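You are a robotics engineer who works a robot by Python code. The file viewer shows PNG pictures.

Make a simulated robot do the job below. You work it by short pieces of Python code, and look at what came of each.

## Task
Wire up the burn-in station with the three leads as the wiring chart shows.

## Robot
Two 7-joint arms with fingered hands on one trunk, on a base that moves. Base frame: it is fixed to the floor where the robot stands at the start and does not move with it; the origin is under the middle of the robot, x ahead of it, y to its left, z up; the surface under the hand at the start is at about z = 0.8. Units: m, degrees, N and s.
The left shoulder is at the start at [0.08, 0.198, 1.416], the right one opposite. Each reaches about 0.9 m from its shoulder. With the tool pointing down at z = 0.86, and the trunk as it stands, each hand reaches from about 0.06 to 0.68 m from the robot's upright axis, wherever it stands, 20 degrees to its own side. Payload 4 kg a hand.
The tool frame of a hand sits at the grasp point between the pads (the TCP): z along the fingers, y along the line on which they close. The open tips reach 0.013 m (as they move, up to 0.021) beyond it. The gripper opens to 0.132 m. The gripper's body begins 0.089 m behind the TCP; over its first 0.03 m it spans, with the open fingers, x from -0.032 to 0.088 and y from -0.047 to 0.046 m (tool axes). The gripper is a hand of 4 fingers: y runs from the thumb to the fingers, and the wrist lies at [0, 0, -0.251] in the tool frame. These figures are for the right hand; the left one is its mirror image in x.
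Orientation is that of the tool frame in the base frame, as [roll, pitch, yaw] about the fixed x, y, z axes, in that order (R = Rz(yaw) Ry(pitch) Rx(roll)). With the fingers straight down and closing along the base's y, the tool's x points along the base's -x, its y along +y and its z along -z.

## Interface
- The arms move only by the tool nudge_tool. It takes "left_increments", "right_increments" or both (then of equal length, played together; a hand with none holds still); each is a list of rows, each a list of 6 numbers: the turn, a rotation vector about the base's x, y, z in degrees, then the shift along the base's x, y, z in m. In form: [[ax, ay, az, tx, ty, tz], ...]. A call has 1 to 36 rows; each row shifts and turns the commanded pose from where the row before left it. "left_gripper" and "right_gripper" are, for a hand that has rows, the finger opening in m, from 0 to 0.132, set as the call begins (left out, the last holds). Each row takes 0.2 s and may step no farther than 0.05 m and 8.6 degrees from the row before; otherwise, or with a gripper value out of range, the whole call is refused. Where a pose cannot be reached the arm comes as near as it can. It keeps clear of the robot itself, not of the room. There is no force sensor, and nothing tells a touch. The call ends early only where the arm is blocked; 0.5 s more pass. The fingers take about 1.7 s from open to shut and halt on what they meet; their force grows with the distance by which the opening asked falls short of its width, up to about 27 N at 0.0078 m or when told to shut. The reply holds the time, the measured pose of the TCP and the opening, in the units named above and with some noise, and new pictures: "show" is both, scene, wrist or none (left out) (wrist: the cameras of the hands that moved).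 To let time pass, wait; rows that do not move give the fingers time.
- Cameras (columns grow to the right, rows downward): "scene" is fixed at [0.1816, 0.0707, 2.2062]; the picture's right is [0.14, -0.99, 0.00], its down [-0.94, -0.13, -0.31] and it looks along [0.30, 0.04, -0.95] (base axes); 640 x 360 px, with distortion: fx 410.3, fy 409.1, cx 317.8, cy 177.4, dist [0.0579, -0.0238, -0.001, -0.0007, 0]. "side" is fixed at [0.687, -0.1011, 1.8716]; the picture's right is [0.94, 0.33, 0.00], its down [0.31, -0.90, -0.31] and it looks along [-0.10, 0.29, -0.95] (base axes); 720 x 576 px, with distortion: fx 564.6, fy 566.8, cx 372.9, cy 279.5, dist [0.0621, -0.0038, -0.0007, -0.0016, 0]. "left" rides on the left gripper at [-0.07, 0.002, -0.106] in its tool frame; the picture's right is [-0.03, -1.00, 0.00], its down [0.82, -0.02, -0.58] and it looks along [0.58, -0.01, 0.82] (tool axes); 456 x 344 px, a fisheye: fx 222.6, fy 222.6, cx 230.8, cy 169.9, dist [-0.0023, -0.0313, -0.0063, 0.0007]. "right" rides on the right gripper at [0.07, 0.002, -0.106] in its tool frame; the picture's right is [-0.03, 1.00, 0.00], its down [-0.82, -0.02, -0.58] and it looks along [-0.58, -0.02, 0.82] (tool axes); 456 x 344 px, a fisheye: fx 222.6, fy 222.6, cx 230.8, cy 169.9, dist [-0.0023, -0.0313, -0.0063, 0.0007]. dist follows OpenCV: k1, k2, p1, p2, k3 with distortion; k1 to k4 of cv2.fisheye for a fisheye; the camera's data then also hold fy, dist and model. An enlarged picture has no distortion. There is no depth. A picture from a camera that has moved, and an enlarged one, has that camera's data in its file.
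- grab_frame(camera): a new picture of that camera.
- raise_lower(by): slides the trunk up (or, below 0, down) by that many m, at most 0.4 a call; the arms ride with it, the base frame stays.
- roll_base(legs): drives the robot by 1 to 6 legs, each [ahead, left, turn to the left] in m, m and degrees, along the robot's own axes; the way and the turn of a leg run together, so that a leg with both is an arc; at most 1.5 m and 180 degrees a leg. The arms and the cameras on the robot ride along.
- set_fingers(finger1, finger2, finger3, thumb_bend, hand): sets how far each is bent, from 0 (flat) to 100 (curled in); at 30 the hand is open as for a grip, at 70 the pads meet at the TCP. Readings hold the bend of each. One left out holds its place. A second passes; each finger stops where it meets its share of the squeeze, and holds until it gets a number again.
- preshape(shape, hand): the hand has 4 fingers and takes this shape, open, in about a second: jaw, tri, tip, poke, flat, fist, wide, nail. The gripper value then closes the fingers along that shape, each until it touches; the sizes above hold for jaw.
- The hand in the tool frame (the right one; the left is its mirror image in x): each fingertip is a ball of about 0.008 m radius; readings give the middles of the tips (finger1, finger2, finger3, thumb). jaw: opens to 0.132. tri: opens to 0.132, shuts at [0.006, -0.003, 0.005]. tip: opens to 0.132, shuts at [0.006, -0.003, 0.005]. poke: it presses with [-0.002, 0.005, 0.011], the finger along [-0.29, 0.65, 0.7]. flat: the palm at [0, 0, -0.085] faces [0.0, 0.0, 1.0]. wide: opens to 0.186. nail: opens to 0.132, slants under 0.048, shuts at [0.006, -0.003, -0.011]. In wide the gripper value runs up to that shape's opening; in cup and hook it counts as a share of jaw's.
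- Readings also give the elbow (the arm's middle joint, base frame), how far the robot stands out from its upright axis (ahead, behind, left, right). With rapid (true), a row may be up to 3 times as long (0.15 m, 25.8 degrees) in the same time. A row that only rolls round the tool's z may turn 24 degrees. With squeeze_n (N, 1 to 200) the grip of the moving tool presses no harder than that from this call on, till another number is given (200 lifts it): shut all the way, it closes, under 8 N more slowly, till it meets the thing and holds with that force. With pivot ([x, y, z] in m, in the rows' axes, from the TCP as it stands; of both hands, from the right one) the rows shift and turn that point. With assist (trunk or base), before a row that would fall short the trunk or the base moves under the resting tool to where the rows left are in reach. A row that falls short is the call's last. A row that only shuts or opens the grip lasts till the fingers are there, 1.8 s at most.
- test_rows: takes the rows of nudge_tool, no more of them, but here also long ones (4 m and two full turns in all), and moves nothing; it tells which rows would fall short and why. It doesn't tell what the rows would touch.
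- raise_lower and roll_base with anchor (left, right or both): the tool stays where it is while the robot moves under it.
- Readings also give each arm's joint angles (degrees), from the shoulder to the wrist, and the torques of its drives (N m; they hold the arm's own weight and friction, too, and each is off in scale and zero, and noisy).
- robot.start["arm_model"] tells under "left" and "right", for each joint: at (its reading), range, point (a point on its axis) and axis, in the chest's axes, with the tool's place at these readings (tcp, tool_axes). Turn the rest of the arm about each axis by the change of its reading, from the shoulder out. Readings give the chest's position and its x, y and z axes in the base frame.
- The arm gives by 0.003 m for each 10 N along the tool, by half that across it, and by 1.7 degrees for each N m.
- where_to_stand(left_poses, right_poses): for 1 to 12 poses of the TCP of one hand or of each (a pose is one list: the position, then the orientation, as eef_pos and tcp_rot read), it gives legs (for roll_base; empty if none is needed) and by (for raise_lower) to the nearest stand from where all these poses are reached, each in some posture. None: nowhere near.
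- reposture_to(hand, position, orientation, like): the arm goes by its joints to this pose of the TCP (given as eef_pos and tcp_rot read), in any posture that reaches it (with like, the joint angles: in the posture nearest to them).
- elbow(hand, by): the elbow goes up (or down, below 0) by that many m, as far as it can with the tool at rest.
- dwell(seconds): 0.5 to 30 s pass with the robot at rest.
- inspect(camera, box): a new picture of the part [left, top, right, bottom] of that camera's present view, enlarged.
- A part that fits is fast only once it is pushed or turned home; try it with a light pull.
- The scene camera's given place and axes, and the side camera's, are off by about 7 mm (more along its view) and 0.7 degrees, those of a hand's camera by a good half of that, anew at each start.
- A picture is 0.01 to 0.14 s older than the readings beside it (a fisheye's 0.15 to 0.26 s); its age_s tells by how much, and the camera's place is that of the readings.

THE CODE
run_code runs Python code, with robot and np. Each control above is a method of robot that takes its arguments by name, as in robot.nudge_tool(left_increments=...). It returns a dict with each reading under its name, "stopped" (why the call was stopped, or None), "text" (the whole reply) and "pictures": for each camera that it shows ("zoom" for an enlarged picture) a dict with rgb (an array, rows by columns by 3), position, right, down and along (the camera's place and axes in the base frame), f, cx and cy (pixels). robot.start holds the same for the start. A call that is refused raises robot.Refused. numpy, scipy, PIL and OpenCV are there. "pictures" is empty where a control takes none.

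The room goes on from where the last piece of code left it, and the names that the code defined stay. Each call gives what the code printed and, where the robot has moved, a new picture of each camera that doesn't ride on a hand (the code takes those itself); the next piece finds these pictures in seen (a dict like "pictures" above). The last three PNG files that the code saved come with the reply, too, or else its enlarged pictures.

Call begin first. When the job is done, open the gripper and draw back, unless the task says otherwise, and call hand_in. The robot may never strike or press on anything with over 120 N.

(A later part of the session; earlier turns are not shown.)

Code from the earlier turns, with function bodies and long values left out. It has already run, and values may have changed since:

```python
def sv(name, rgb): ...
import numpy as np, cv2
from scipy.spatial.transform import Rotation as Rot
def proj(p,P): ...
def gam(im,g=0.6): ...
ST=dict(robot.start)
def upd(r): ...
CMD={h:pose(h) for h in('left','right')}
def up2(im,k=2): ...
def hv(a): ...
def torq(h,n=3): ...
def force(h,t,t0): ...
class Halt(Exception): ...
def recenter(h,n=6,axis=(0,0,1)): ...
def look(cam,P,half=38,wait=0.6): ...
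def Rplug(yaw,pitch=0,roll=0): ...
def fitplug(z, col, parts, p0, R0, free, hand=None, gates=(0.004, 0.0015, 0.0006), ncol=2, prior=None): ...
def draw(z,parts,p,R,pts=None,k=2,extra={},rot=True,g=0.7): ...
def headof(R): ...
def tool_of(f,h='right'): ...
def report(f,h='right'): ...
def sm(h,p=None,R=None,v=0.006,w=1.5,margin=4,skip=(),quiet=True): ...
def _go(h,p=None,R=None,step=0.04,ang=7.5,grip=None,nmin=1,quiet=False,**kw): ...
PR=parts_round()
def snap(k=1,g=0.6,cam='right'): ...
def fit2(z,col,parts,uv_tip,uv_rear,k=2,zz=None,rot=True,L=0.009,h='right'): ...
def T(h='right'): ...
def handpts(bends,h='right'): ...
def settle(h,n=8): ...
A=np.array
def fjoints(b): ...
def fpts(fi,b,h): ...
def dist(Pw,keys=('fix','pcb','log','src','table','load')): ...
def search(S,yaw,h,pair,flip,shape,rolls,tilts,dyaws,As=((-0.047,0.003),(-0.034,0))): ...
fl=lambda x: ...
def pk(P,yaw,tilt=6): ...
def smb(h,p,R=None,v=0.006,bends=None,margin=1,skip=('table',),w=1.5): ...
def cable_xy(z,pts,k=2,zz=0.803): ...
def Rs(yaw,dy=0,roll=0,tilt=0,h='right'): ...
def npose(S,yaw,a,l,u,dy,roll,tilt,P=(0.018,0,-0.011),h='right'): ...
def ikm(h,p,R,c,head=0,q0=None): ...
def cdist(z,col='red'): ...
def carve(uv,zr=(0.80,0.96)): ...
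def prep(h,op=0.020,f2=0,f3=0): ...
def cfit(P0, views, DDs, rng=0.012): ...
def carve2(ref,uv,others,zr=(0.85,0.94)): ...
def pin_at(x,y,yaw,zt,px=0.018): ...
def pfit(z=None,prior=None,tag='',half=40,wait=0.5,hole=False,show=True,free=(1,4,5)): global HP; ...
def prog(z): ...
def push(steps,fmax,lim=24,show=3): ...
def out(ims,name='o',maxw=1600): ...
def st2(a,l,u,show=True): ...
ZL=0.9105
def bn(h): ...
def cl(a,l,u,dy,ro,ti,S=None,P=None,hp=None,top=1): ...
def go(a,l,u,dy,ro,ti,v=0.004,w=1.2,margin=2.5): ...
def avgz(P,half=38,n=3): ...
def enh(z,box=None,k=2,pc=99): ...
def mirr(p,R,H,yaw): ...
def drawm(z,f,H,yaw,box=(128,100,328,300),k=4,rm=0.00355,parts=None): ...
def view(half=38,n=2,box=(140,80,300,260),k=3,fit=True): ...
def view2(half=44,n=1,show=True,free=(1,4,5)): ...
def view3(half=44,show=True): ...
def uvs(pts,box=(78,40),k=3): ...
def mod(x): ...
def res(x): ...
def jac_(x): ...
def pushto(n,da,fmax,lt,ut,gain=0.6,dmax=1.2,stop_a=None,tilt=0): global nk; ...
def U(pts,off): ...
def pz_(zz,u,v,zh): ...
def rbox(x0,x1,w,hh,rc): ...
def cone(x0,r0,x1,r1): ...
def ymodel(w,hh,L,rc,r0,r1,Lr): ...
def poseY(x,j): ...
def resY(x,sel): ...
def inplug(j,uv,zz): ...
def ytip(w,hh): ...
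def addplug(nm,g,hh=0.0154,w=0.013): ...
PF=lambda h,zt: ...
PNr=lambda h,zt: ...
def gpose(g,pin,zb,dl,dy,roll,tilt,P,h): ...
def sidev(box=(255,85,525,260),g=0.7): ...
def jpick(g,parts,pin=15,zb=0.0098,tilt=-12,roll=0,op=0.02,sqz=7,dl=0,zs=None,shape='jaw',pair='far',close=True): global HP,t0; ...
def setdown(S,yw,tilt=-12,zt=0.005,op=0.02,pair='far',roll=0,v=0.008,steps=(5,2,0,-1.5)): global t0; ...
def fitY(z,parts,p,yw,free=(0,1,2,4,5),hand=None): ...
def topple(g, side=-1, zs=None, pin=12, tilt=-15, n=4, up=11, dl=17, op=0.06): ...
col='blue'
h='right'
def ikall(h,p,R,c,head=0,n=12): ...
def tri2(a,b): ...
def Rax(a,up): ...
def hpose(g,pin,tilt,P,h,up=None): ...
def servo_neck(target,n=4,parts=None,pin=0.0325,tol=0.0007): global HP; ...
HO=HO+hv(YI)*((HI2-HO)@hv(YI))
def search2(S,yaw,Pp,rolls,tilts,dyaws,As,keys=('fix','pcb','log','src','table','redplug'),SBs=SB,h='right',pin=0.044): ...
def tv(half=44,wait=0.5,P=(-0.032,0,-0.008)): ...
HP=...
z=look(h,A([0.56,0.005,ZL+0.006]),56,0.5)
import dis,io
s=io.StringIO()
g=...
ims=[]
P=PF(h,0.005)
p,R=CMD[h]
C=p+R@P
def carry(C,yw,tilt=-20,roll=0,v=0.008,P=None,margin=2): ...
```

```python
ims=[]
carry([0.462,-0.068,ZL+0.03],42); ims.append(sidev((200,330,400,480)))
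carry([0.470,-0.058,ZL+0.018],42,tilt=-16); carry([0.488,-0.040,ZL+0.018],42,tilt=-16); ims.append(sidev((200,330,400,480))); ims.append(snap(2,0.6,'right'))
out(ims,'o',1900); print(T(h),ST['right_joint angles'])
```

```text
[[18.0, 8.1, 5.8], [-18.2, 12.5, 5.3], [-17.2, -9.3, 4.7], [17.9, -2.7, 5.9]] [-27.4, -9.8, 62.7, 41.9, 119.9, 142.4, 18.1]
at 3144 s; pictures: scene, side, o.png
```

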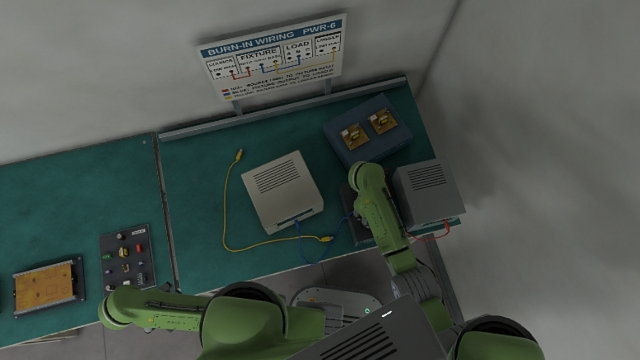

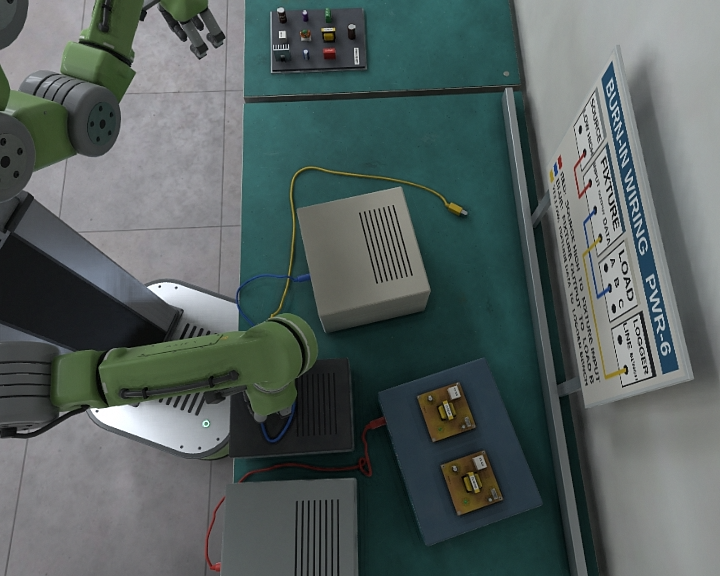

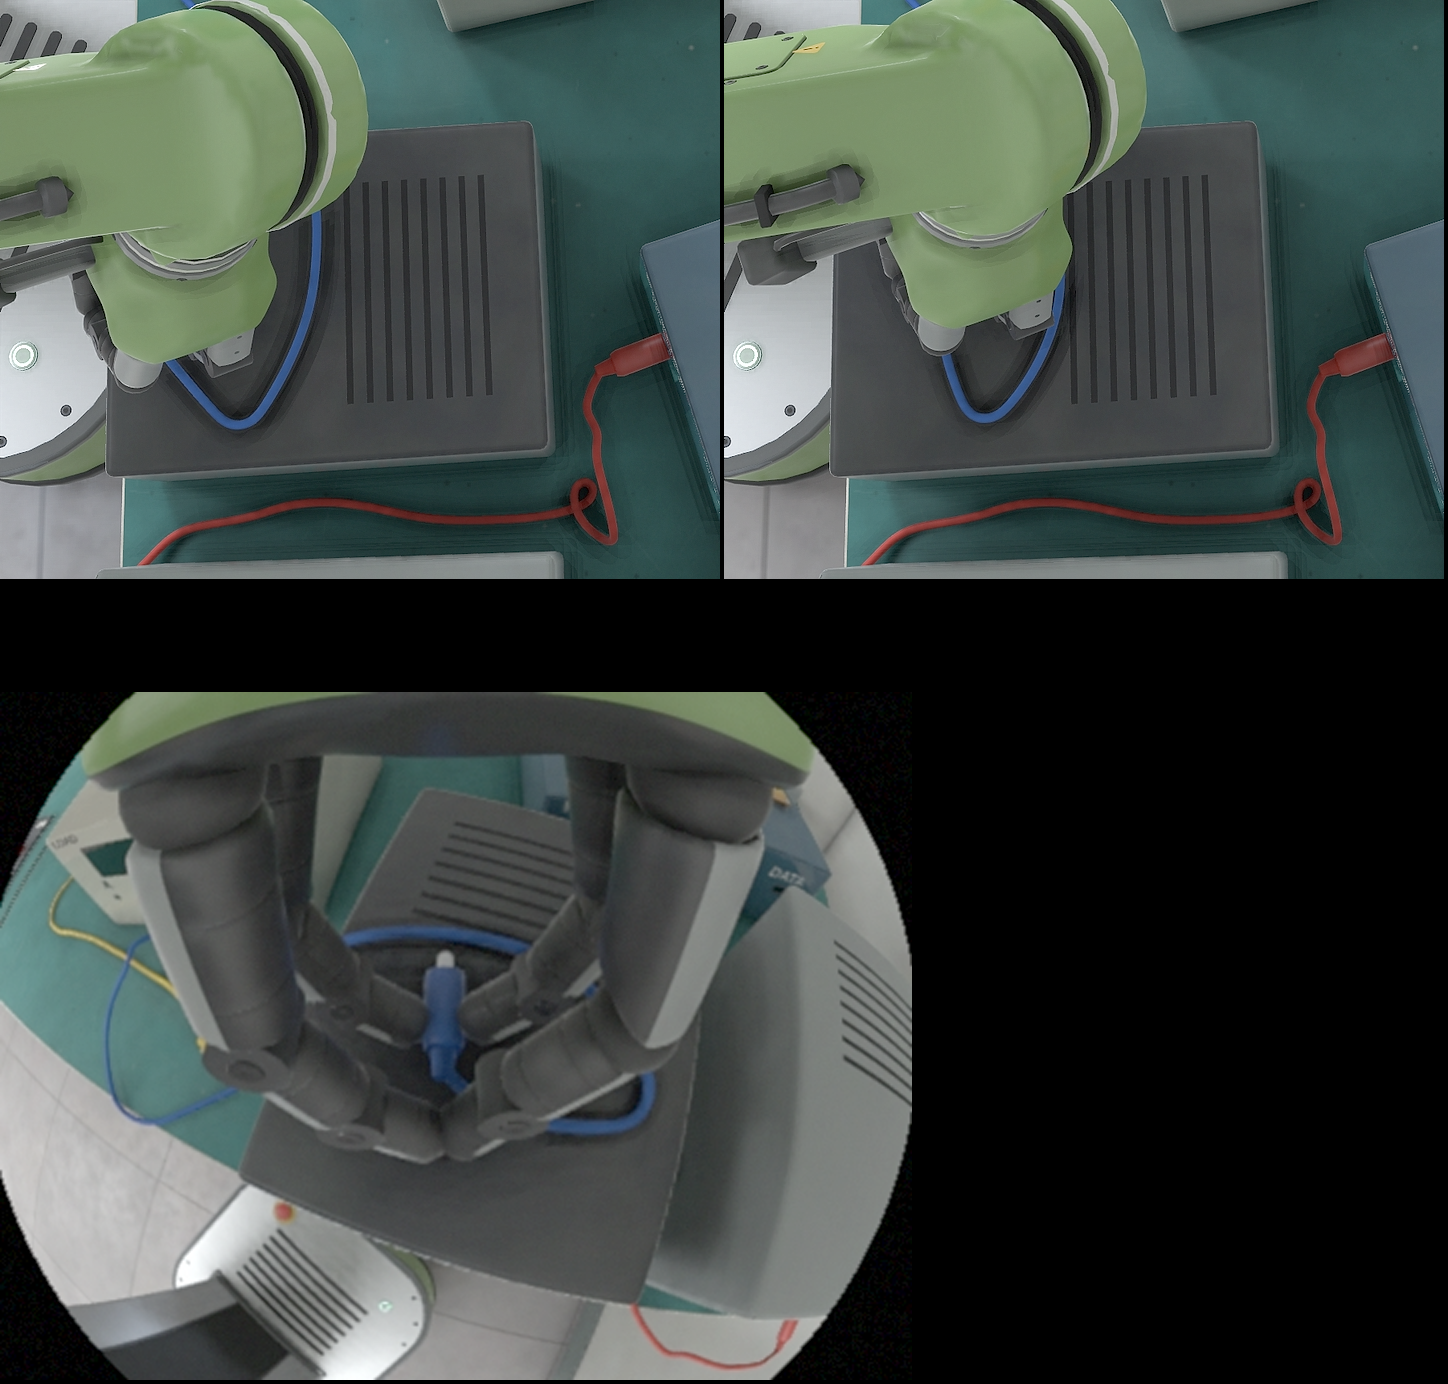

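```python
ims=[]
setdown(A([0.487,-0.041,ZL+0.0085]),42,tilt=-16,op=0.024,steps=(4,2,0.5,-0.7))
z=tv(48,0.6,P=(-0.018,0,0.005)); ims.append(up2(gam(z['rgb'],0.7)[::-1,::-1],2)); ims.append(snap(1,0.6,'right'))
out(ims,'o',1900); print(T(h))
```

```text
recenter [1.4 0.2 0.7] [0.1  0.03 0.17] sd [0.4 0.4 0.1]
4 [-0.9 -0.6  0.6]
2 [-1.7 -1.2  0.9]
0.5 [-1.6 -1.6 -0.1]
-0.7 [-1.  -0.3 -3.6]
[[17.6, 19.5, 4.7], [-18.2, 21.4, 5.5], [-17.7, -21.6, 6.4], [18.2, -20.0, 4.6]]
[[17.6, 19.5, 4.7], [-18.2, 21.4, 5.5], [-18.1, -20.4, 5.6], [18.2, -20.0, 4.6]]
at 3156 s; pictures: scene, side, o.png
```

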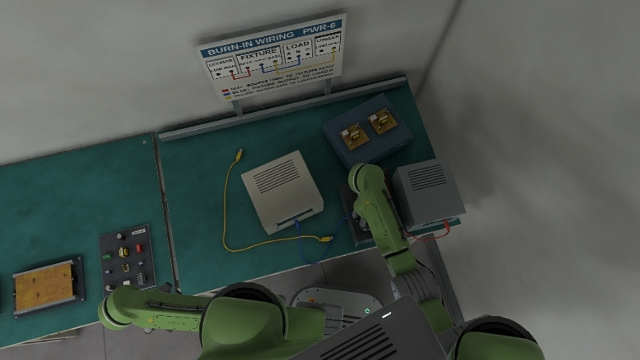

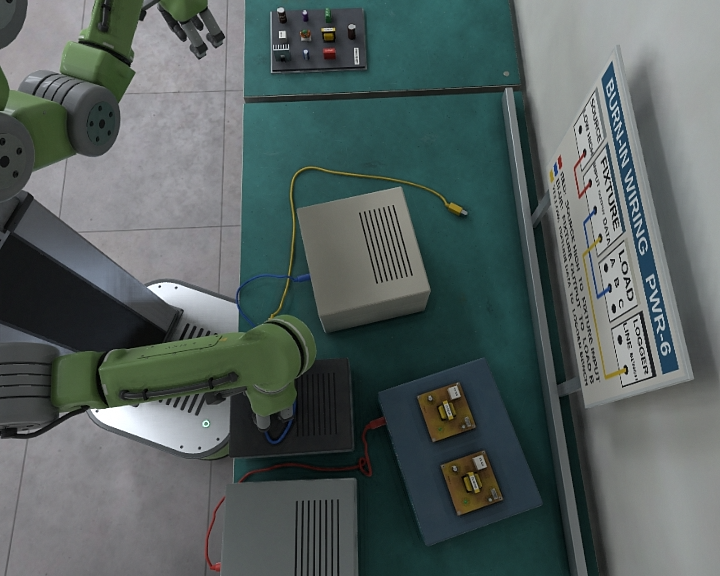

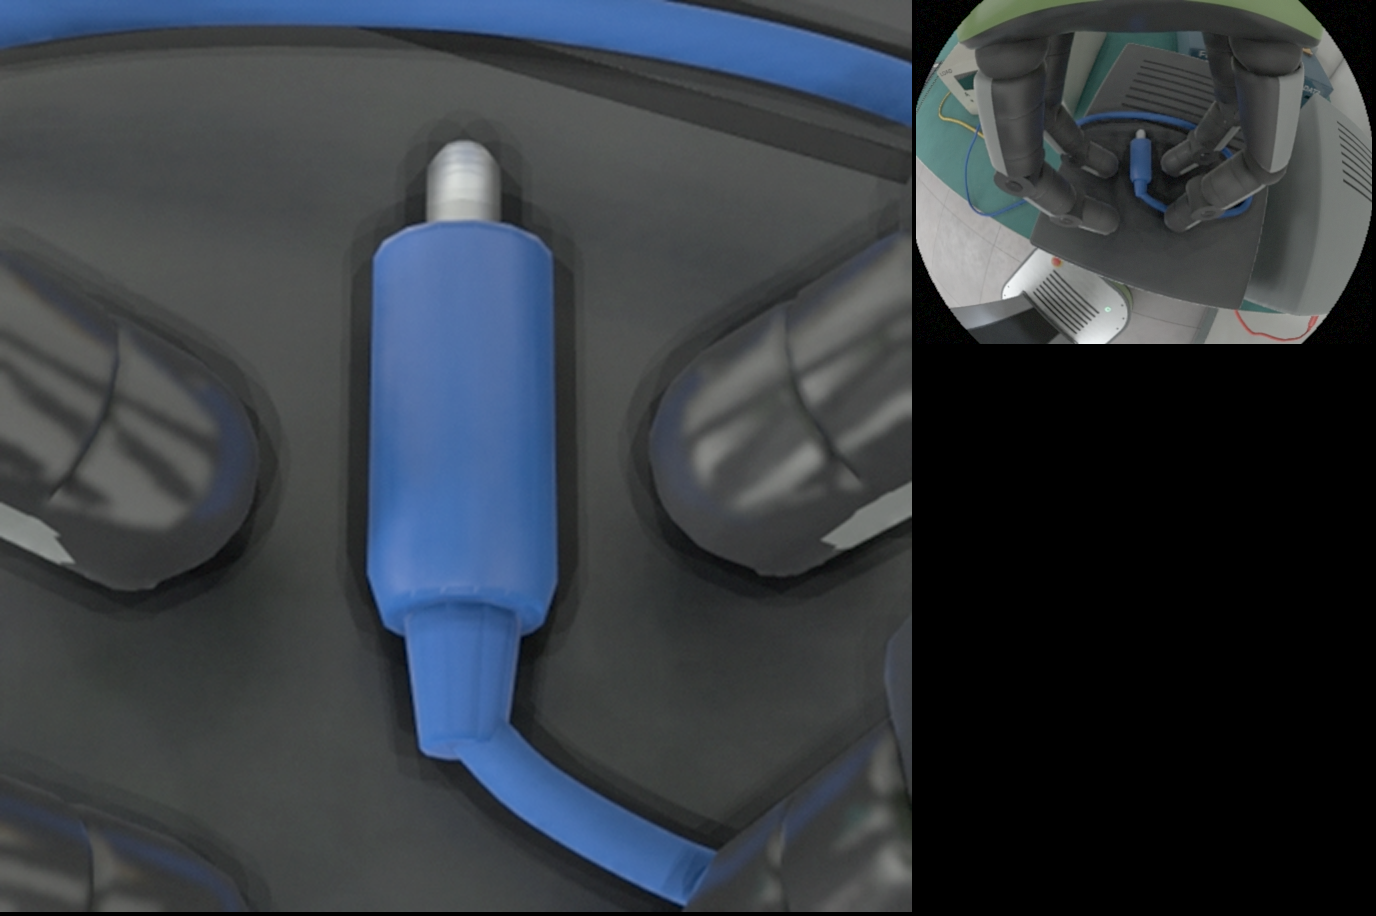

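```python
g=fit2(z,'blue',PR,(463,142),(455,755),k=2,zz=ZL+0.0065)
g=fitplug(z,'blue',PR,g['p'],g['R'],[0,1,2,4,5],hand=h,prior=[0.02,0.02,0.3,0.02,0.02]); print(np.round(g['p'],4),headof(g['R']),g['n'],g['rms'])
PJ=A([-0.018,0,0.005]); res=[]
for f1 in (50,53,56,59,62,66):
    hp=handpts([f1,69,69,0],h)
    for dy in (-8,-4,0,4):
        for ro in (10,15,20,25):
            for ti in (-20,-15,-10):
                c=min(cl(a,(-a)*np.sin(np.radians(dy))*0,2,dy,ro,ti,S=HO,P=PJ,hp=hp) for a in (-48,-41,-33))
                res.append((c,f1,dy,ro,ti))
res.sort(key=lambda q:-q[0][0]); 
for r_ in res[:16]: print(r_)
for b in (0,30,50,55,60,65,69,70,72,75,80,100): print(b,np.round(np.array(fjoints(b))*1000,1).tolist())
```

```text
[ 0.4992 -0.0308  0.917 ] 40.9 472 0.28
[ 0.5006 -0.0297  0.914 ] (np.float64(40.6405716985305), np.float64(2.5547450259540256)) 461 0.07351996879914337
((7.2, 'fix', 'f3.0'), 53, -8, 20, -20)
((7.2, 'fix', 'f3.0'), 56, -8, 20, -20)
((6.9, 'src', 'f1.0'), 56, -4, 15, -15)
((6.7, 'fix', 'f2.1'), 56, -8, 15, -20)
((6.7, 'fix', 'f3.0'), 56, -4, 15, -20)
((6.7, 'fix', 'f2.1'), 59, -8, 15, -20)
((6.4, 'log', 'f1.0'), 59, -4, 10, -20)
((6.3, 'src', 'f4.2'), 59, -8, 15, -15)
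((6.2, 'src', 'f4.2'), 53, -8, 20, -15)
((6.2, 'log', 'f1.1'), 56, -8, 15, -15)
((6.2, 'src', 'f4.2'), 56, -8, 20, -15)
((6.2, 'src', 'f4.2'), 59, -8, 20, -15)
((5.8, 'src', 'f1.2'), 56, 4, 10, -15)
((5.8, 'src', 'f1.2'), 59, -8, 20, -20)
((5.7, 'src', 'f1.0'), 50, -8, 25, -15)
((5.6, 'log', 'f1.0'), 56, 0, 10, -20)
0 [[31.0, -88.0], [70.0, -61.0], [94.0, -35.0], [103.0, -12.0]]
30 [[31.0, -88.0], [60.0, -49.0], [72.0, -18.0], [74.0, 5.0]]
50 [[31.0, -88.0], [50.0, -43.9], [48.0, -13.4], [40.3, 5.0]]
55 [[31.0, -88.0], [47.5, -42.6], [42.0, -12.3], [31.9, 5.0]]
60 [[31.0, -88.0], [45.0, -41.3], [36.0, -11.1], [23.4, 5.0]]
65 [[31.0, -88.0], [42.5, -40.0], [30.0, -10.0], [15.0, 5.0]]
69 [[31.0, -88.0], [40.1, -40.4], [25.2, -10.4], [9.4, 5.0]]
70 [[31.0, -88.0], [39.5, -40.5], [24.0, -10.5], [8.0, 5.0]]
72 [[31.0, -88.0], [38.3, -40.7], [21.3, -11.7], [4.6, 2.6]]
75 [[31.0, -88.0], [36.6, -40.9], [17.3, -13.4], [-0.5, -0.9]]
80 [[31.0, -88.0], [34.5, -41.0], [12.5, -16.0], [-7.6, -8.3]]
100 [[31.0, -88.0], [28.0, -41.0], [-4.0, -31.0], [-22.6, -43.9]]
at 3156 s; pictures: none, as the robot has not moved
```

```python
ims=[]
report(g,h)
sm(h,CMD[h][0]+[0,0,0.02],v=0.006,margin=-5)
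upd(robot.nudge_tool(right_increments=[[0]*6],squeeze_n=200))
r=upd(robot.set_fingers(finger1=56,finger2=63,finger3=63,thumb_bend=0,hand='right')); print(settle(h),ST['right_bend'])
g['p'][2]=ZL+0.0065; g['R']=Rplug(40.7)
p,R=gpose(g,35,ZL+0.0085,0,0,0,-15,PJ,h)
sm(h,p+[0,0,0.008],R,v=0.005,margin=1); recenter(h,2)
z=look(h,g['p']-hv(40.7)*0.02,48,0.6); f=fitplug(z,'blue',PR,g['p'],g['R'],[0,1,2,4,5],hand=h,prior=[0.02,0.02,0.1,0.05,0.02]); print(np.round(f['p'],4),headof(f['R'])); report(f,h)
ims.append(draw(z,PR,f['p'],f['R'],None,k=2)); ims.append(snap(1,0.6,'right')); out(ims,'o',1900)
```

```text
in tool: front mm [-36.14  -0.71   4.25] axis [-0.948 -0.024 -0.318] pitch(up+) 18.6 n 461 rms 0.07
[[17.9, 31.2, 4.9], [-18.5, 20.6, 5.0], [-17.7, -20.3, 5.7], [18.3, -103.9, -14.1]] [56.0, 63.0, 63.0, 25.0]
recenter [-1.8  0.2 -0.7] [-0.1   0.11 -0.1 ] sd [0.3 0.1 0.5]
[ 0.5001 -0.0291  0.9166] (np.float64(40.89997981821211), np.float64(1.914457462007677))
  in tool: front mm [-54.56   0.81   5.96] axis [-0.957  0.003 -0.291] pitch(up+) 16.9 n 410 rms 0.08
at 3166 s; pictures: scene, side, o.png
```

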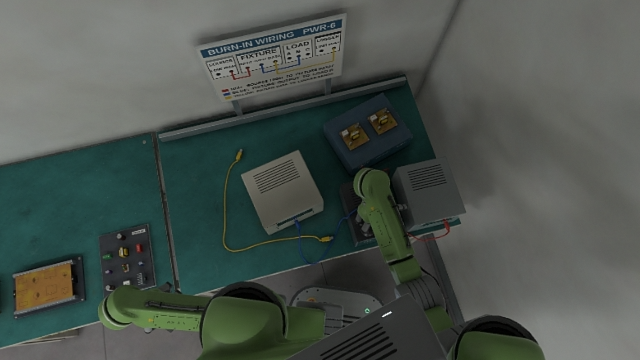

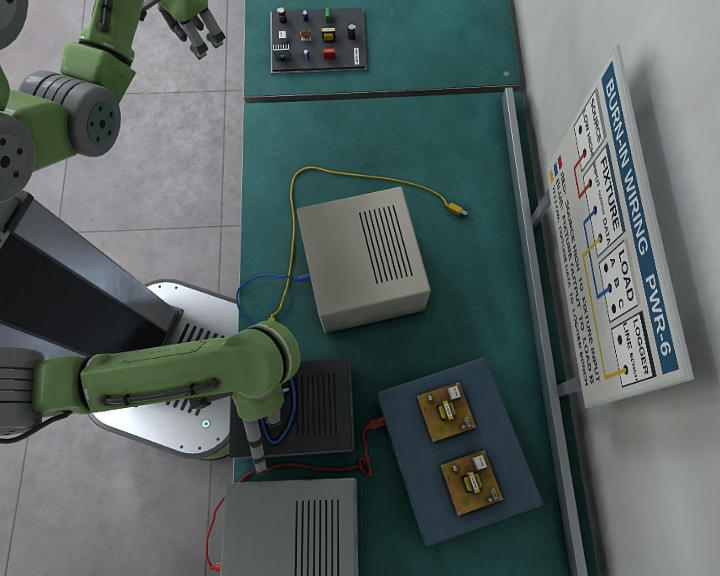

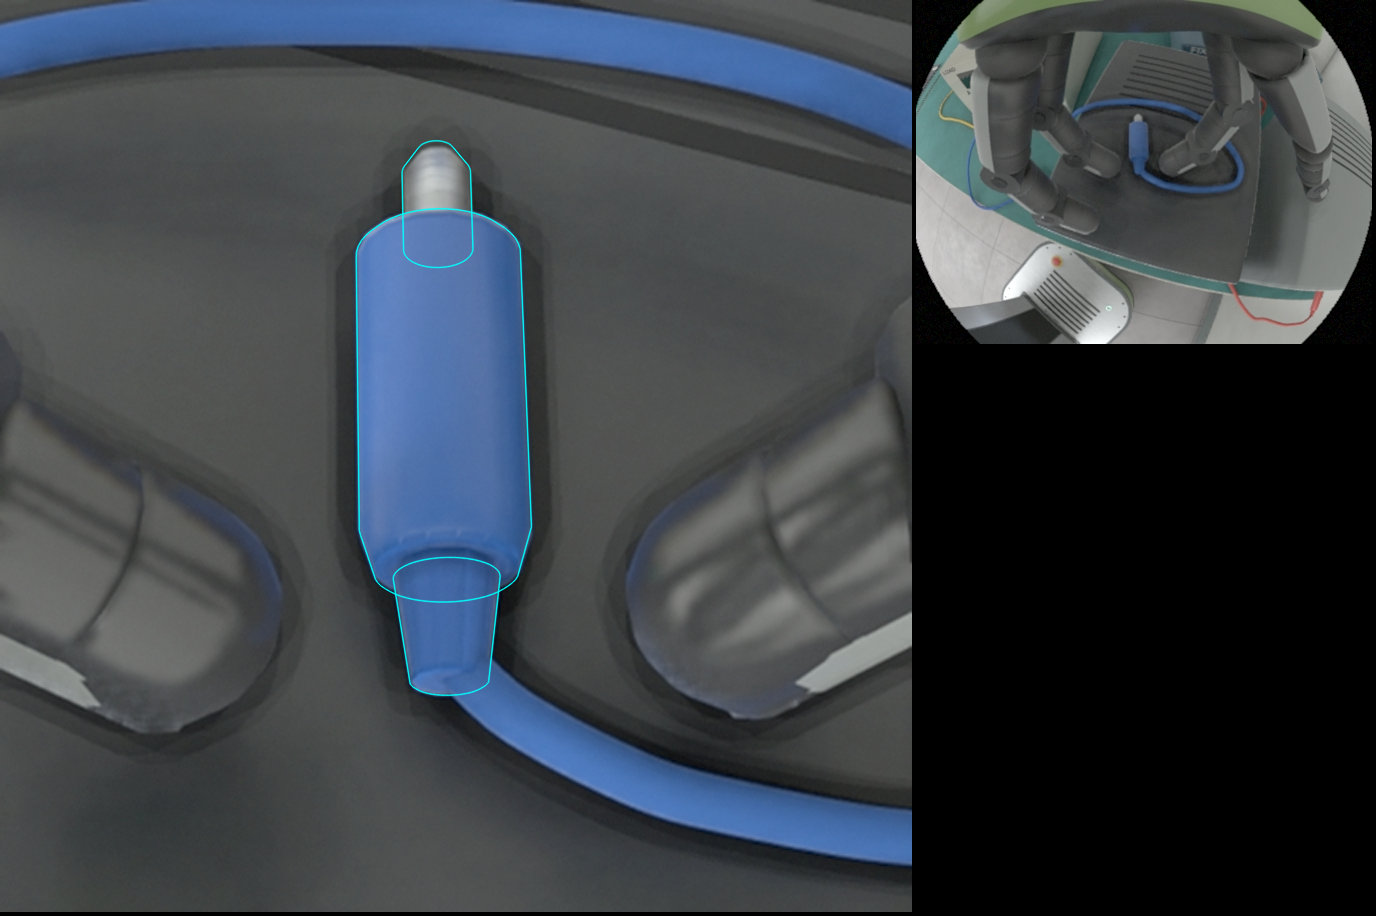

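```python
ims=[]
g['p'][:2]=f['p'][:2]
p,R=gpose(g,34.5,ZL+0.0085,0,0,0,-15,PJ,h)
sm(h,p+[0,0,0.003],R,v=0.003,margin=0); t0=torq(h,2)
for dz in (1.5,0.5,-0.5,-1.5):
    _go(h,p+[0,0,dz*0.001],R,nmin=2,quiet=True); F=force(h,torq(h,1),t0); print(dz,np.round(F,1),T(h)[1:3])
    if F[2]<-2.2: break
dzc=dz
z=look(h,g['p']-hv(40.7)*0.02,48,0.3); f=fitplug(z,'blue',PR,g['p'],g['R'],[0,1,2,4,5],hand=h,prior=[0.02,0.02,0.1,0.05,0.02]); report(f,h)
print('neck in tool',np.round(CMD[h][1].T@(f['p']-f['R'][:,0]*0.035-CMD[h][0])*1000,1))
ims.append(draw(z,PR,f['p'],f['R'],None,k=2)); out(ims,'o',1900)
```

```text
1.5 [ 0.5  0.3 -0.6] [[-18.5, 20.6, 5.0], [-17.7, -20.3, 5.7]]
0.5 [-0.6 -0.2 -1.6] [[-18.0, 18.8, 4.4], [-17.7, -20.3, 5.7]]
-0.5 [-3.2 -4.  -0.9] [[-17.7, 17.5, 7.0], [-17.4, -20.2, 5.8]]
-1.5 [-1.5 -2.7 -3.4] [[-18.1, 19.2, 5.8], [-17.4, -20.2, 5.8]]
Traceback (most recent call last):
  File "code392", line 9, in <module>
    z=look(h,g['p']-hv(40.7)*0.02,48,0.3); f=fitplug(z,'blue',PR,g['p'],g['R'],[0,1,2,4,5],hand=h,prior=[0.02,0.02,0.1,0.05,0.02]); report(f,h)
  File "code32", line 14, in look
    if wait: upd(robot.dwell(seconds=wait))
                 ~~~~~~~~~~~^^^^^^^^^^^^^^
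Refused: 0.3 is not a number from 0.5 to 30
at 3174 s; pictures: scene, side
```

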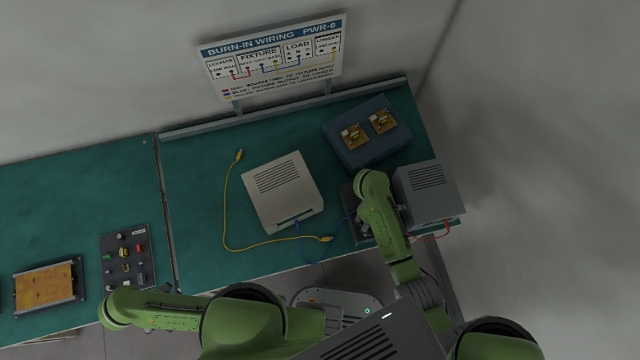

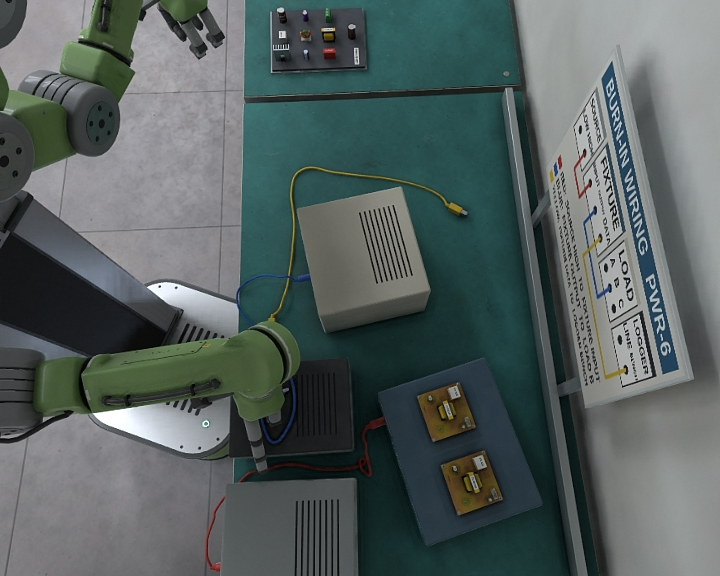

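```python
_go(h,p+[0,0,0.002],R,nmin=2,quiet=True); _go(h,p+[0,0,0.0008],R,nmin=2,quiet=True); print(np.round(force(h,torq(h,2),t0),1),T(h)[1:3])
z=look(h,g['p']-hv(40.7)*0.02,48,0.5); f=fitplug(z,'blue',PR,g['p'],g['R'],[0,1,2,4,5],hand=h,prior=[0.02,0.02,0.1,0.05,0.02]); report(f,h)
nk_=CMD[h][1].T@(f['p']-f['R'][:,0]*0.035-CMD[h][0]); print('neck in tool',np.round(nk_*1000,1))
ims=[draw(z,PR,f['p'],f['R'],None,k=1)]
if abs(nk_[0]+0.018)<0.002 and abs(nk_[1])<0.002:
    upd(robot.set_fingers(finger2=70,finger3=70,hand='right')); print(settle(h),ST['right_bend'])
    z=look(h,g['p']-hv(40.7)*0.02,48,0.5); f=fitplug(z,'blue',PR,f['p'],f['R'],[0,1,2,4,5],hand=h,prior=[0.02,0.02,0.1,0.05,0.02]); report(f,h)
    print('neck in tool',np.round(CMD[h][1].T@(f['p']-f['R'][:,0]*0.035-CMD[h][0])*1000,1)); ims.append(draw(z,PR,f['p'],f['R'],None,k=2))
out(ims,'o',1900)
```

```text
[-2.  -0.8 -0.7] [[-17.5, 20.5, 5.4], [-17.8, -18.7, 5.7]]
  in tool: front mm [-52.58   0.49  -0.05] axis [-0.956  0.004 -0.292] pitch(up+) 17.0 n 423 rms 0.08
neck in tool [-19.1   0.4  10.2]
[[17.9, 31.2, 4.9], [-17.8, 9.4, 5.5], [-17.3, -4.8, 2.5], [18.1, -103.2, -12.7]] [56.0, 69.0, 72.0, 13.0]
  in tool: front mm [-51.31   3.38  -6.88] axis [-0.819  0.053 -0.571] pitch(up+) 34.8 n 291 rms 0.06
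neck in tool [-22.6   1.5  13.1]
at 3180 s; pictures: scene, side, o.png
```

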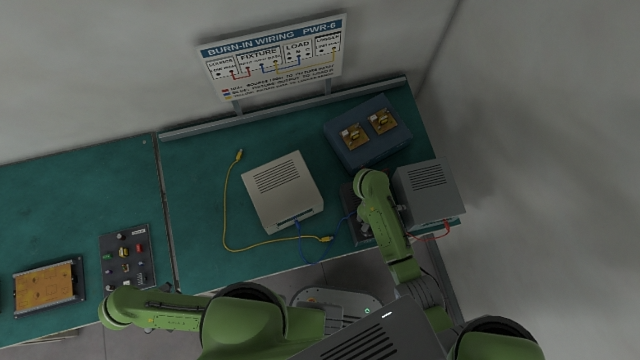

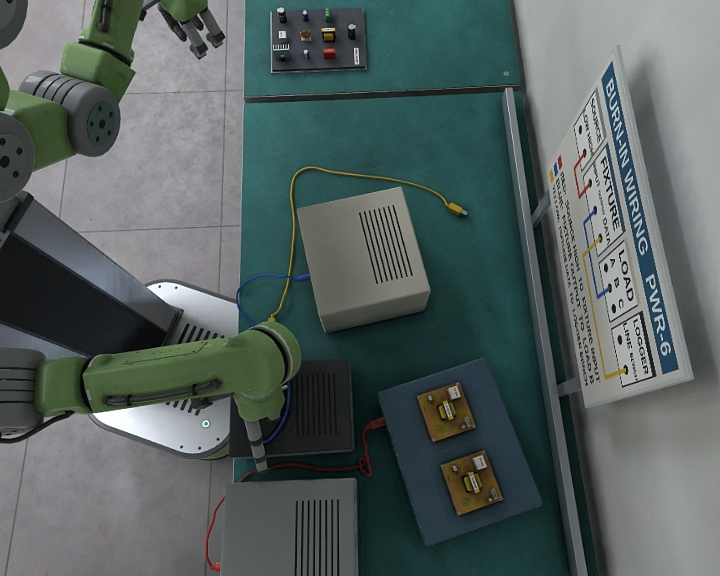

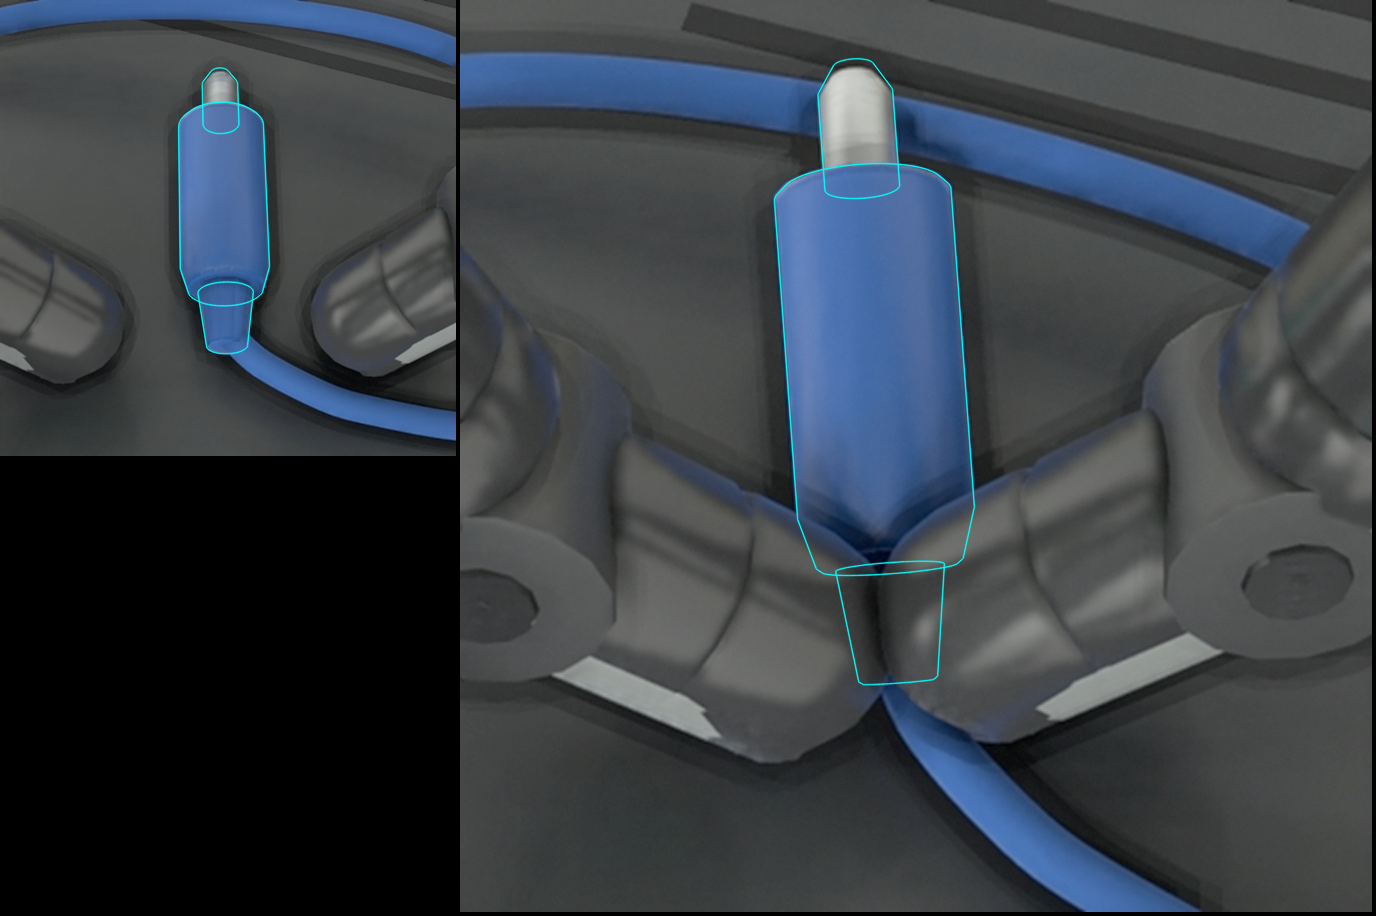

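```python
ims=[]
upd(robot.set_fingers(finger2=64,finger3=64,hand='right')); print(settle(h),ST['right_bend'])
def nfit(f,half=48,k=1,tag='',show=True,pin=0.035,parts=None,pri=(0.02,0.02,0.1,0.03,0.02),wait=0.5):
    global HP
    parts=parts or PR
    z=look(h,f['p']-f['R'][:,0]*0.02,half,wait); best=None
    for dp in (0,-10,10,20):
        R0=f['R']@Rot.from_euler('y',dp,degrees=True).as_matrix(); p0=f['p']-f['R'][:,0]*0.025+R0[:,0]*0.025
        try: q=fitplug(z,col,parts,p0,R0,[0,1,2,4,5],hand=h,prior=list(pri))
        except Exception: continue
        sc=q['n']*(1-min(q['rms'],0.45)/0.5)
        if best is None or sc>best[0]*1.02: best=(sc,q)
    f=best[1]; HP=tool_of(f,h); a=HP[1][:,0]
    print(tag,'neck in tool',np.round((HP[0]-a*pin)*1000,1),'pitch in tool %.1f yaw %.1f'%(np.degrees(-np.arcsin(a[2])),np.degrees(np.arctan2(a[1],abs(a[0])))),'world',np.round(headof(f['R']),1),f['n'],round(f['rms'],2),[t[1:] for t in T(h)[1:3]])
    if show: ims.append(draw(z,parts,f['p'],f['R'],None,k=k))
    return f
f=nfit(f,k=2); out(ims,'o',1900)
```

```text
[[17.9, 31.2, 4.9], [-17.8, 17.6, 5.6], [-18.2, -14.9, 4.9], [17.5, -104.0, -13.9]] [56.0, 64.0, 66.0, 17.0]
 neck in tool [-21.3   0.9  10.3] pitch in tool 17.2 yaw 6.2 world [46.6  2.3] 418 0.08 [[18.0, 4.8], [-16.3, 5.2]]
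at 3188 s; pictures: scene, side, o.png
```

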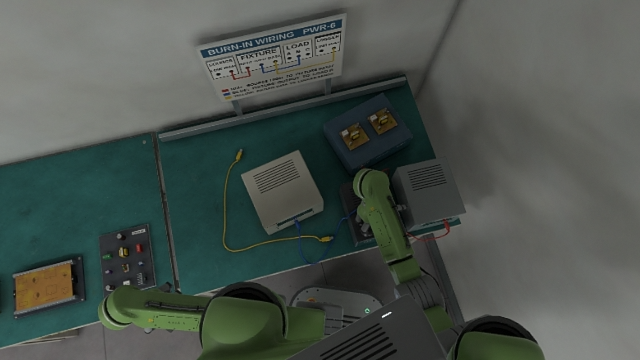

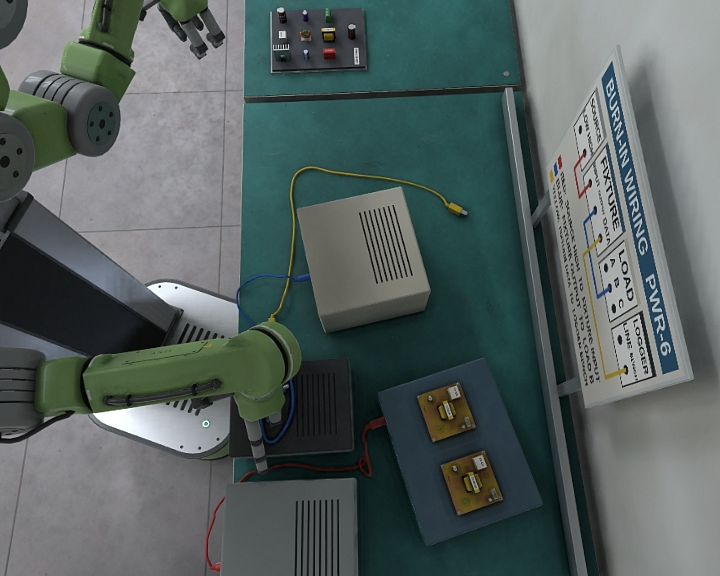

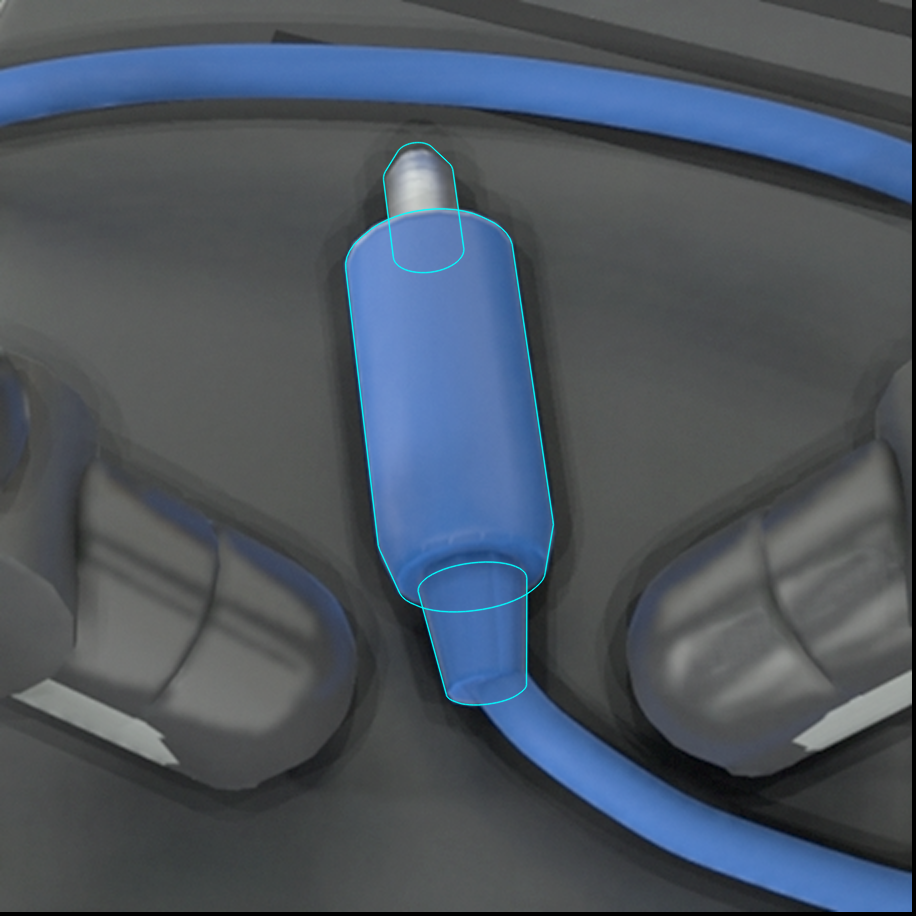

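```python
ims=[]
p0,R0=CMD[h]; yw=headof(f['R'])[0]-1.0
Cn=f['p']-f['R'][:,0]*0.035; Cb=p0+R0@PJ
R=Rs(yw,0,0,-15,h); 
tgt=Cn-R@A([-0.0205,0.0010,0.0102]); tgt[2]=p[2]
_go(h,p0+[0,0,0.0015],R0,nmin=2,quiet=True); _go(h,tgt+[0,0,0.0025],R,nmin=4,quiet=True)
upd(robot.nudge_tool(right_increments=[[0]*6],squeeze_n=5)); t0=torq(h,2); print(T(h))
_go(h,tgt+[0,0,0.001],R,nmin=2,quiet=True); _go(h,tgt+[0,0,0.0],R,nmin=2,quiet=True); print(np.round(force(h,torq(h,2),t0),1))
f=nfit(f)
upd(robot.set_fingers(finger2=68,finger3=67.5,hand='right')); settle(h); f=nfit(f); print(ST['right_bend'])
out(ims,'o',1900)
```

```text
[[17.9, 31.2, 4.9], [-17.9, 18.0, 4.8], [-17.6, -18.3, 4.9], [17.6, -104.8, -15.0]]
[-2.  -0.8 -0.9]
 neck in tool [-21.1   0.7   9.9] pitch in tool 16.9 yaw 1.0 world [46.6  1.9] 421 0.08 [[18.0, 4.8], [-17.6, 5.3]]
 neck in tool [-21.1   0.9   9.5] pitch in tool 17.1 yaw 1.0 world [46.6  2.1] 423 0.09 [[15.8, 5.3], [-14.1, 4.2]]
[56.0, 66.0, 67.0, 18.0]
at 3197 s; pictures: scene, side, o.png
```

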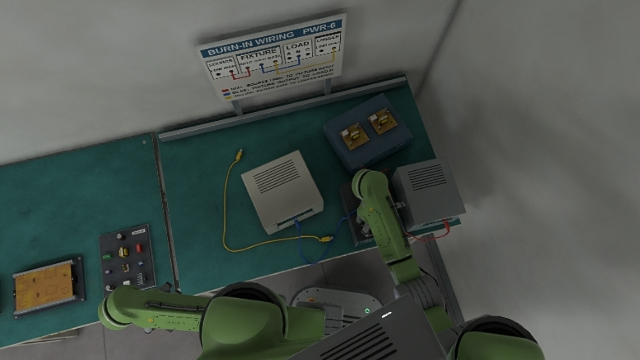

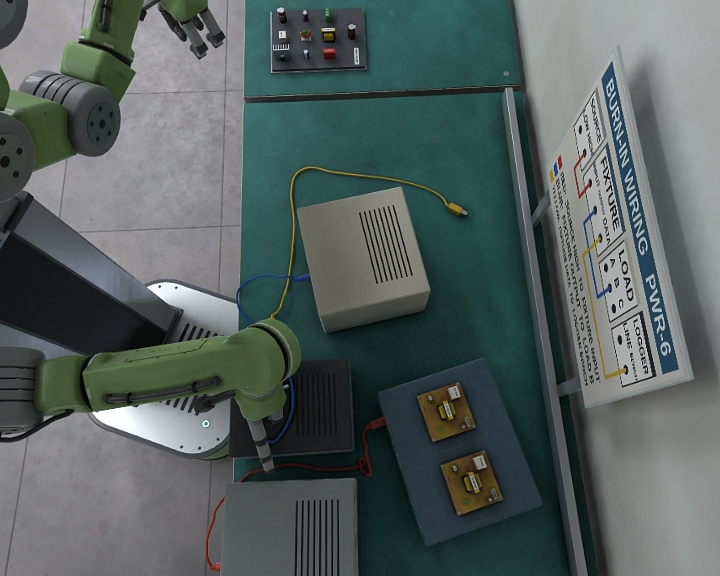

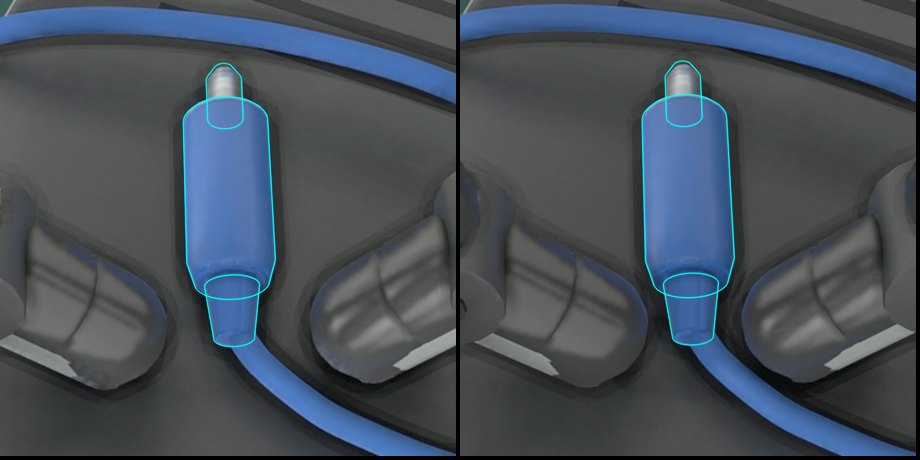

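```python
ims=[]
for b in (69,69.5):
    upd(robot.set_fingers(finger2=b,finger3=b,hand='right')); settle(h); f=nfit(f); print(ST['right_bend'],np.round(force(h,torq(h,1),t0),1))
    t=T(h)
    if t[1][1]-t[2][1]<20.5: break
out(ims,'o',1900)
```

```text
neck in tool [-21.2   1.   10.4] pitch in tool 20.5 yaw 0.7 world [46.3  5.5] 314 0.08 [[11.6, 4.9], [-11.3, 4.8]]
[56.0, 68.0, 69.0, 18.0] [-1.2 -0.7 -0.3]
 neck in tool [-21.2   1.   11.1] pitch in tool 20.6 yaw 0.9 world [46.5  5.6] 296 0.1 [[11.0, 4.8], [-9.0, 5.0]]
[56.0, 68.0, 69.0, 18.0] [-1.8 -0.8 -1. ]
at 3203 s; pictures: scene, side, o.png
```

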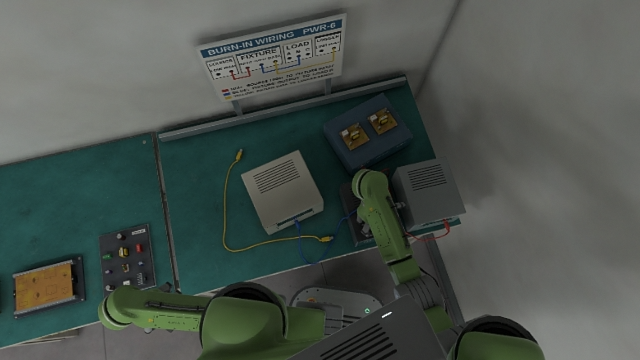

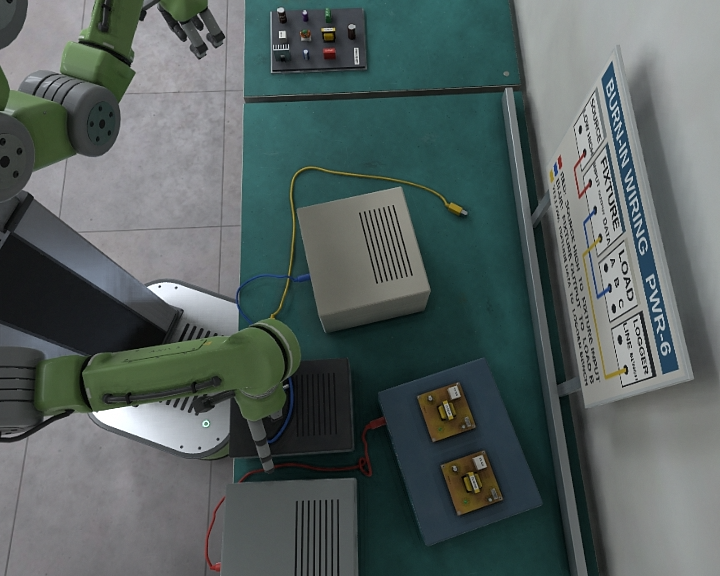

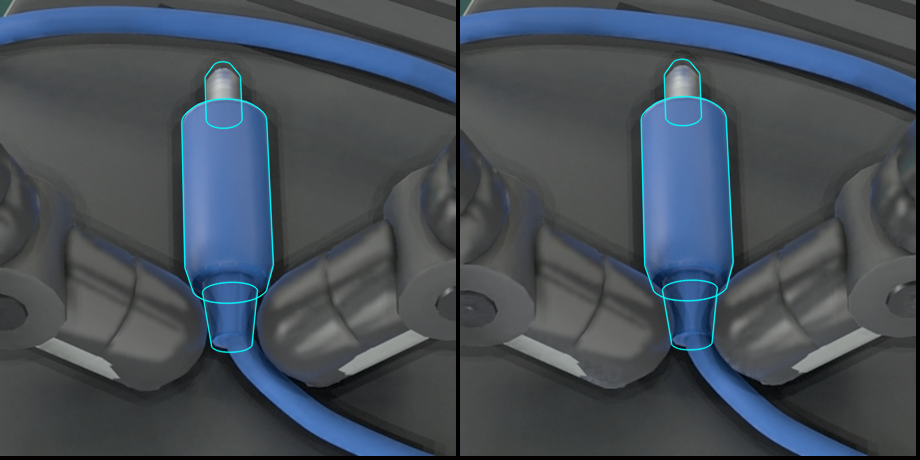

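```python
def drawt(z,f,parts=None,k=2,idx=(1,2),g=0.7):
    parts=parts or PR
    im=draw(z,parts,f['p'],f['R'],None,k=k,rot=False,g=g); p,R=CMD[h]
    for i in idx:
        c=p+R@A(ST[h+'_fingertips'][i]); u,v=proj(z,c)[0]; r=0.008*z['f']/((c-z['position'])@z['along'])
        cv2.circle(im,(int(round((u+.5)*k-.5)),int(round((v+.5)*k-.5))),int(round(r*k)),(255,255,0),1,cv2.LINE_AA); cv2.drawMarker(im,(int(round((u+.5)*k-.5)),int(round((v+.5)*k-.5))),(255,255,0),cv2.MARKER_CROSS,9,1)
    for pin in (0.028,0.035):
        u,v=proj(z,f['p']-f['R'][:,0]*pin)[0]; cv2.drawMarker(im,(int(round((u+.5)*k-.5)),int(round((v+.5)*k-.5))),(255,0,255),cv2.MARKER_CROSS,9,1)
    return np.ascontiguousarray(np.rot90(im,2))
z=look(h,f['p']-f['R'][:,0]*0.024,38,0.5)
f0=fitplug(z,col,PR,f['p'],Rplug(46.5,2),[0,1,2,5],hand=h,prior=[0.02,0.02,0.05,0.02],ncol=1); print(tool_of(f0,h)[0]-tool_of(f0,h)[1][:,0]*0.035,f0['rms'],T(h))
out([drawt(z,f0)],'o')
```

```text
[-0.0211  0.0011  0.0098] 0.0566513446513322 [[17.9, 31.2, 4.9], [-18.4, 11.0, 4.8], [-17.3, -9.0, 5.0], [17.9, -103.9, -13.5]]
at 3204 s; pictures: scene, side, o.png
```

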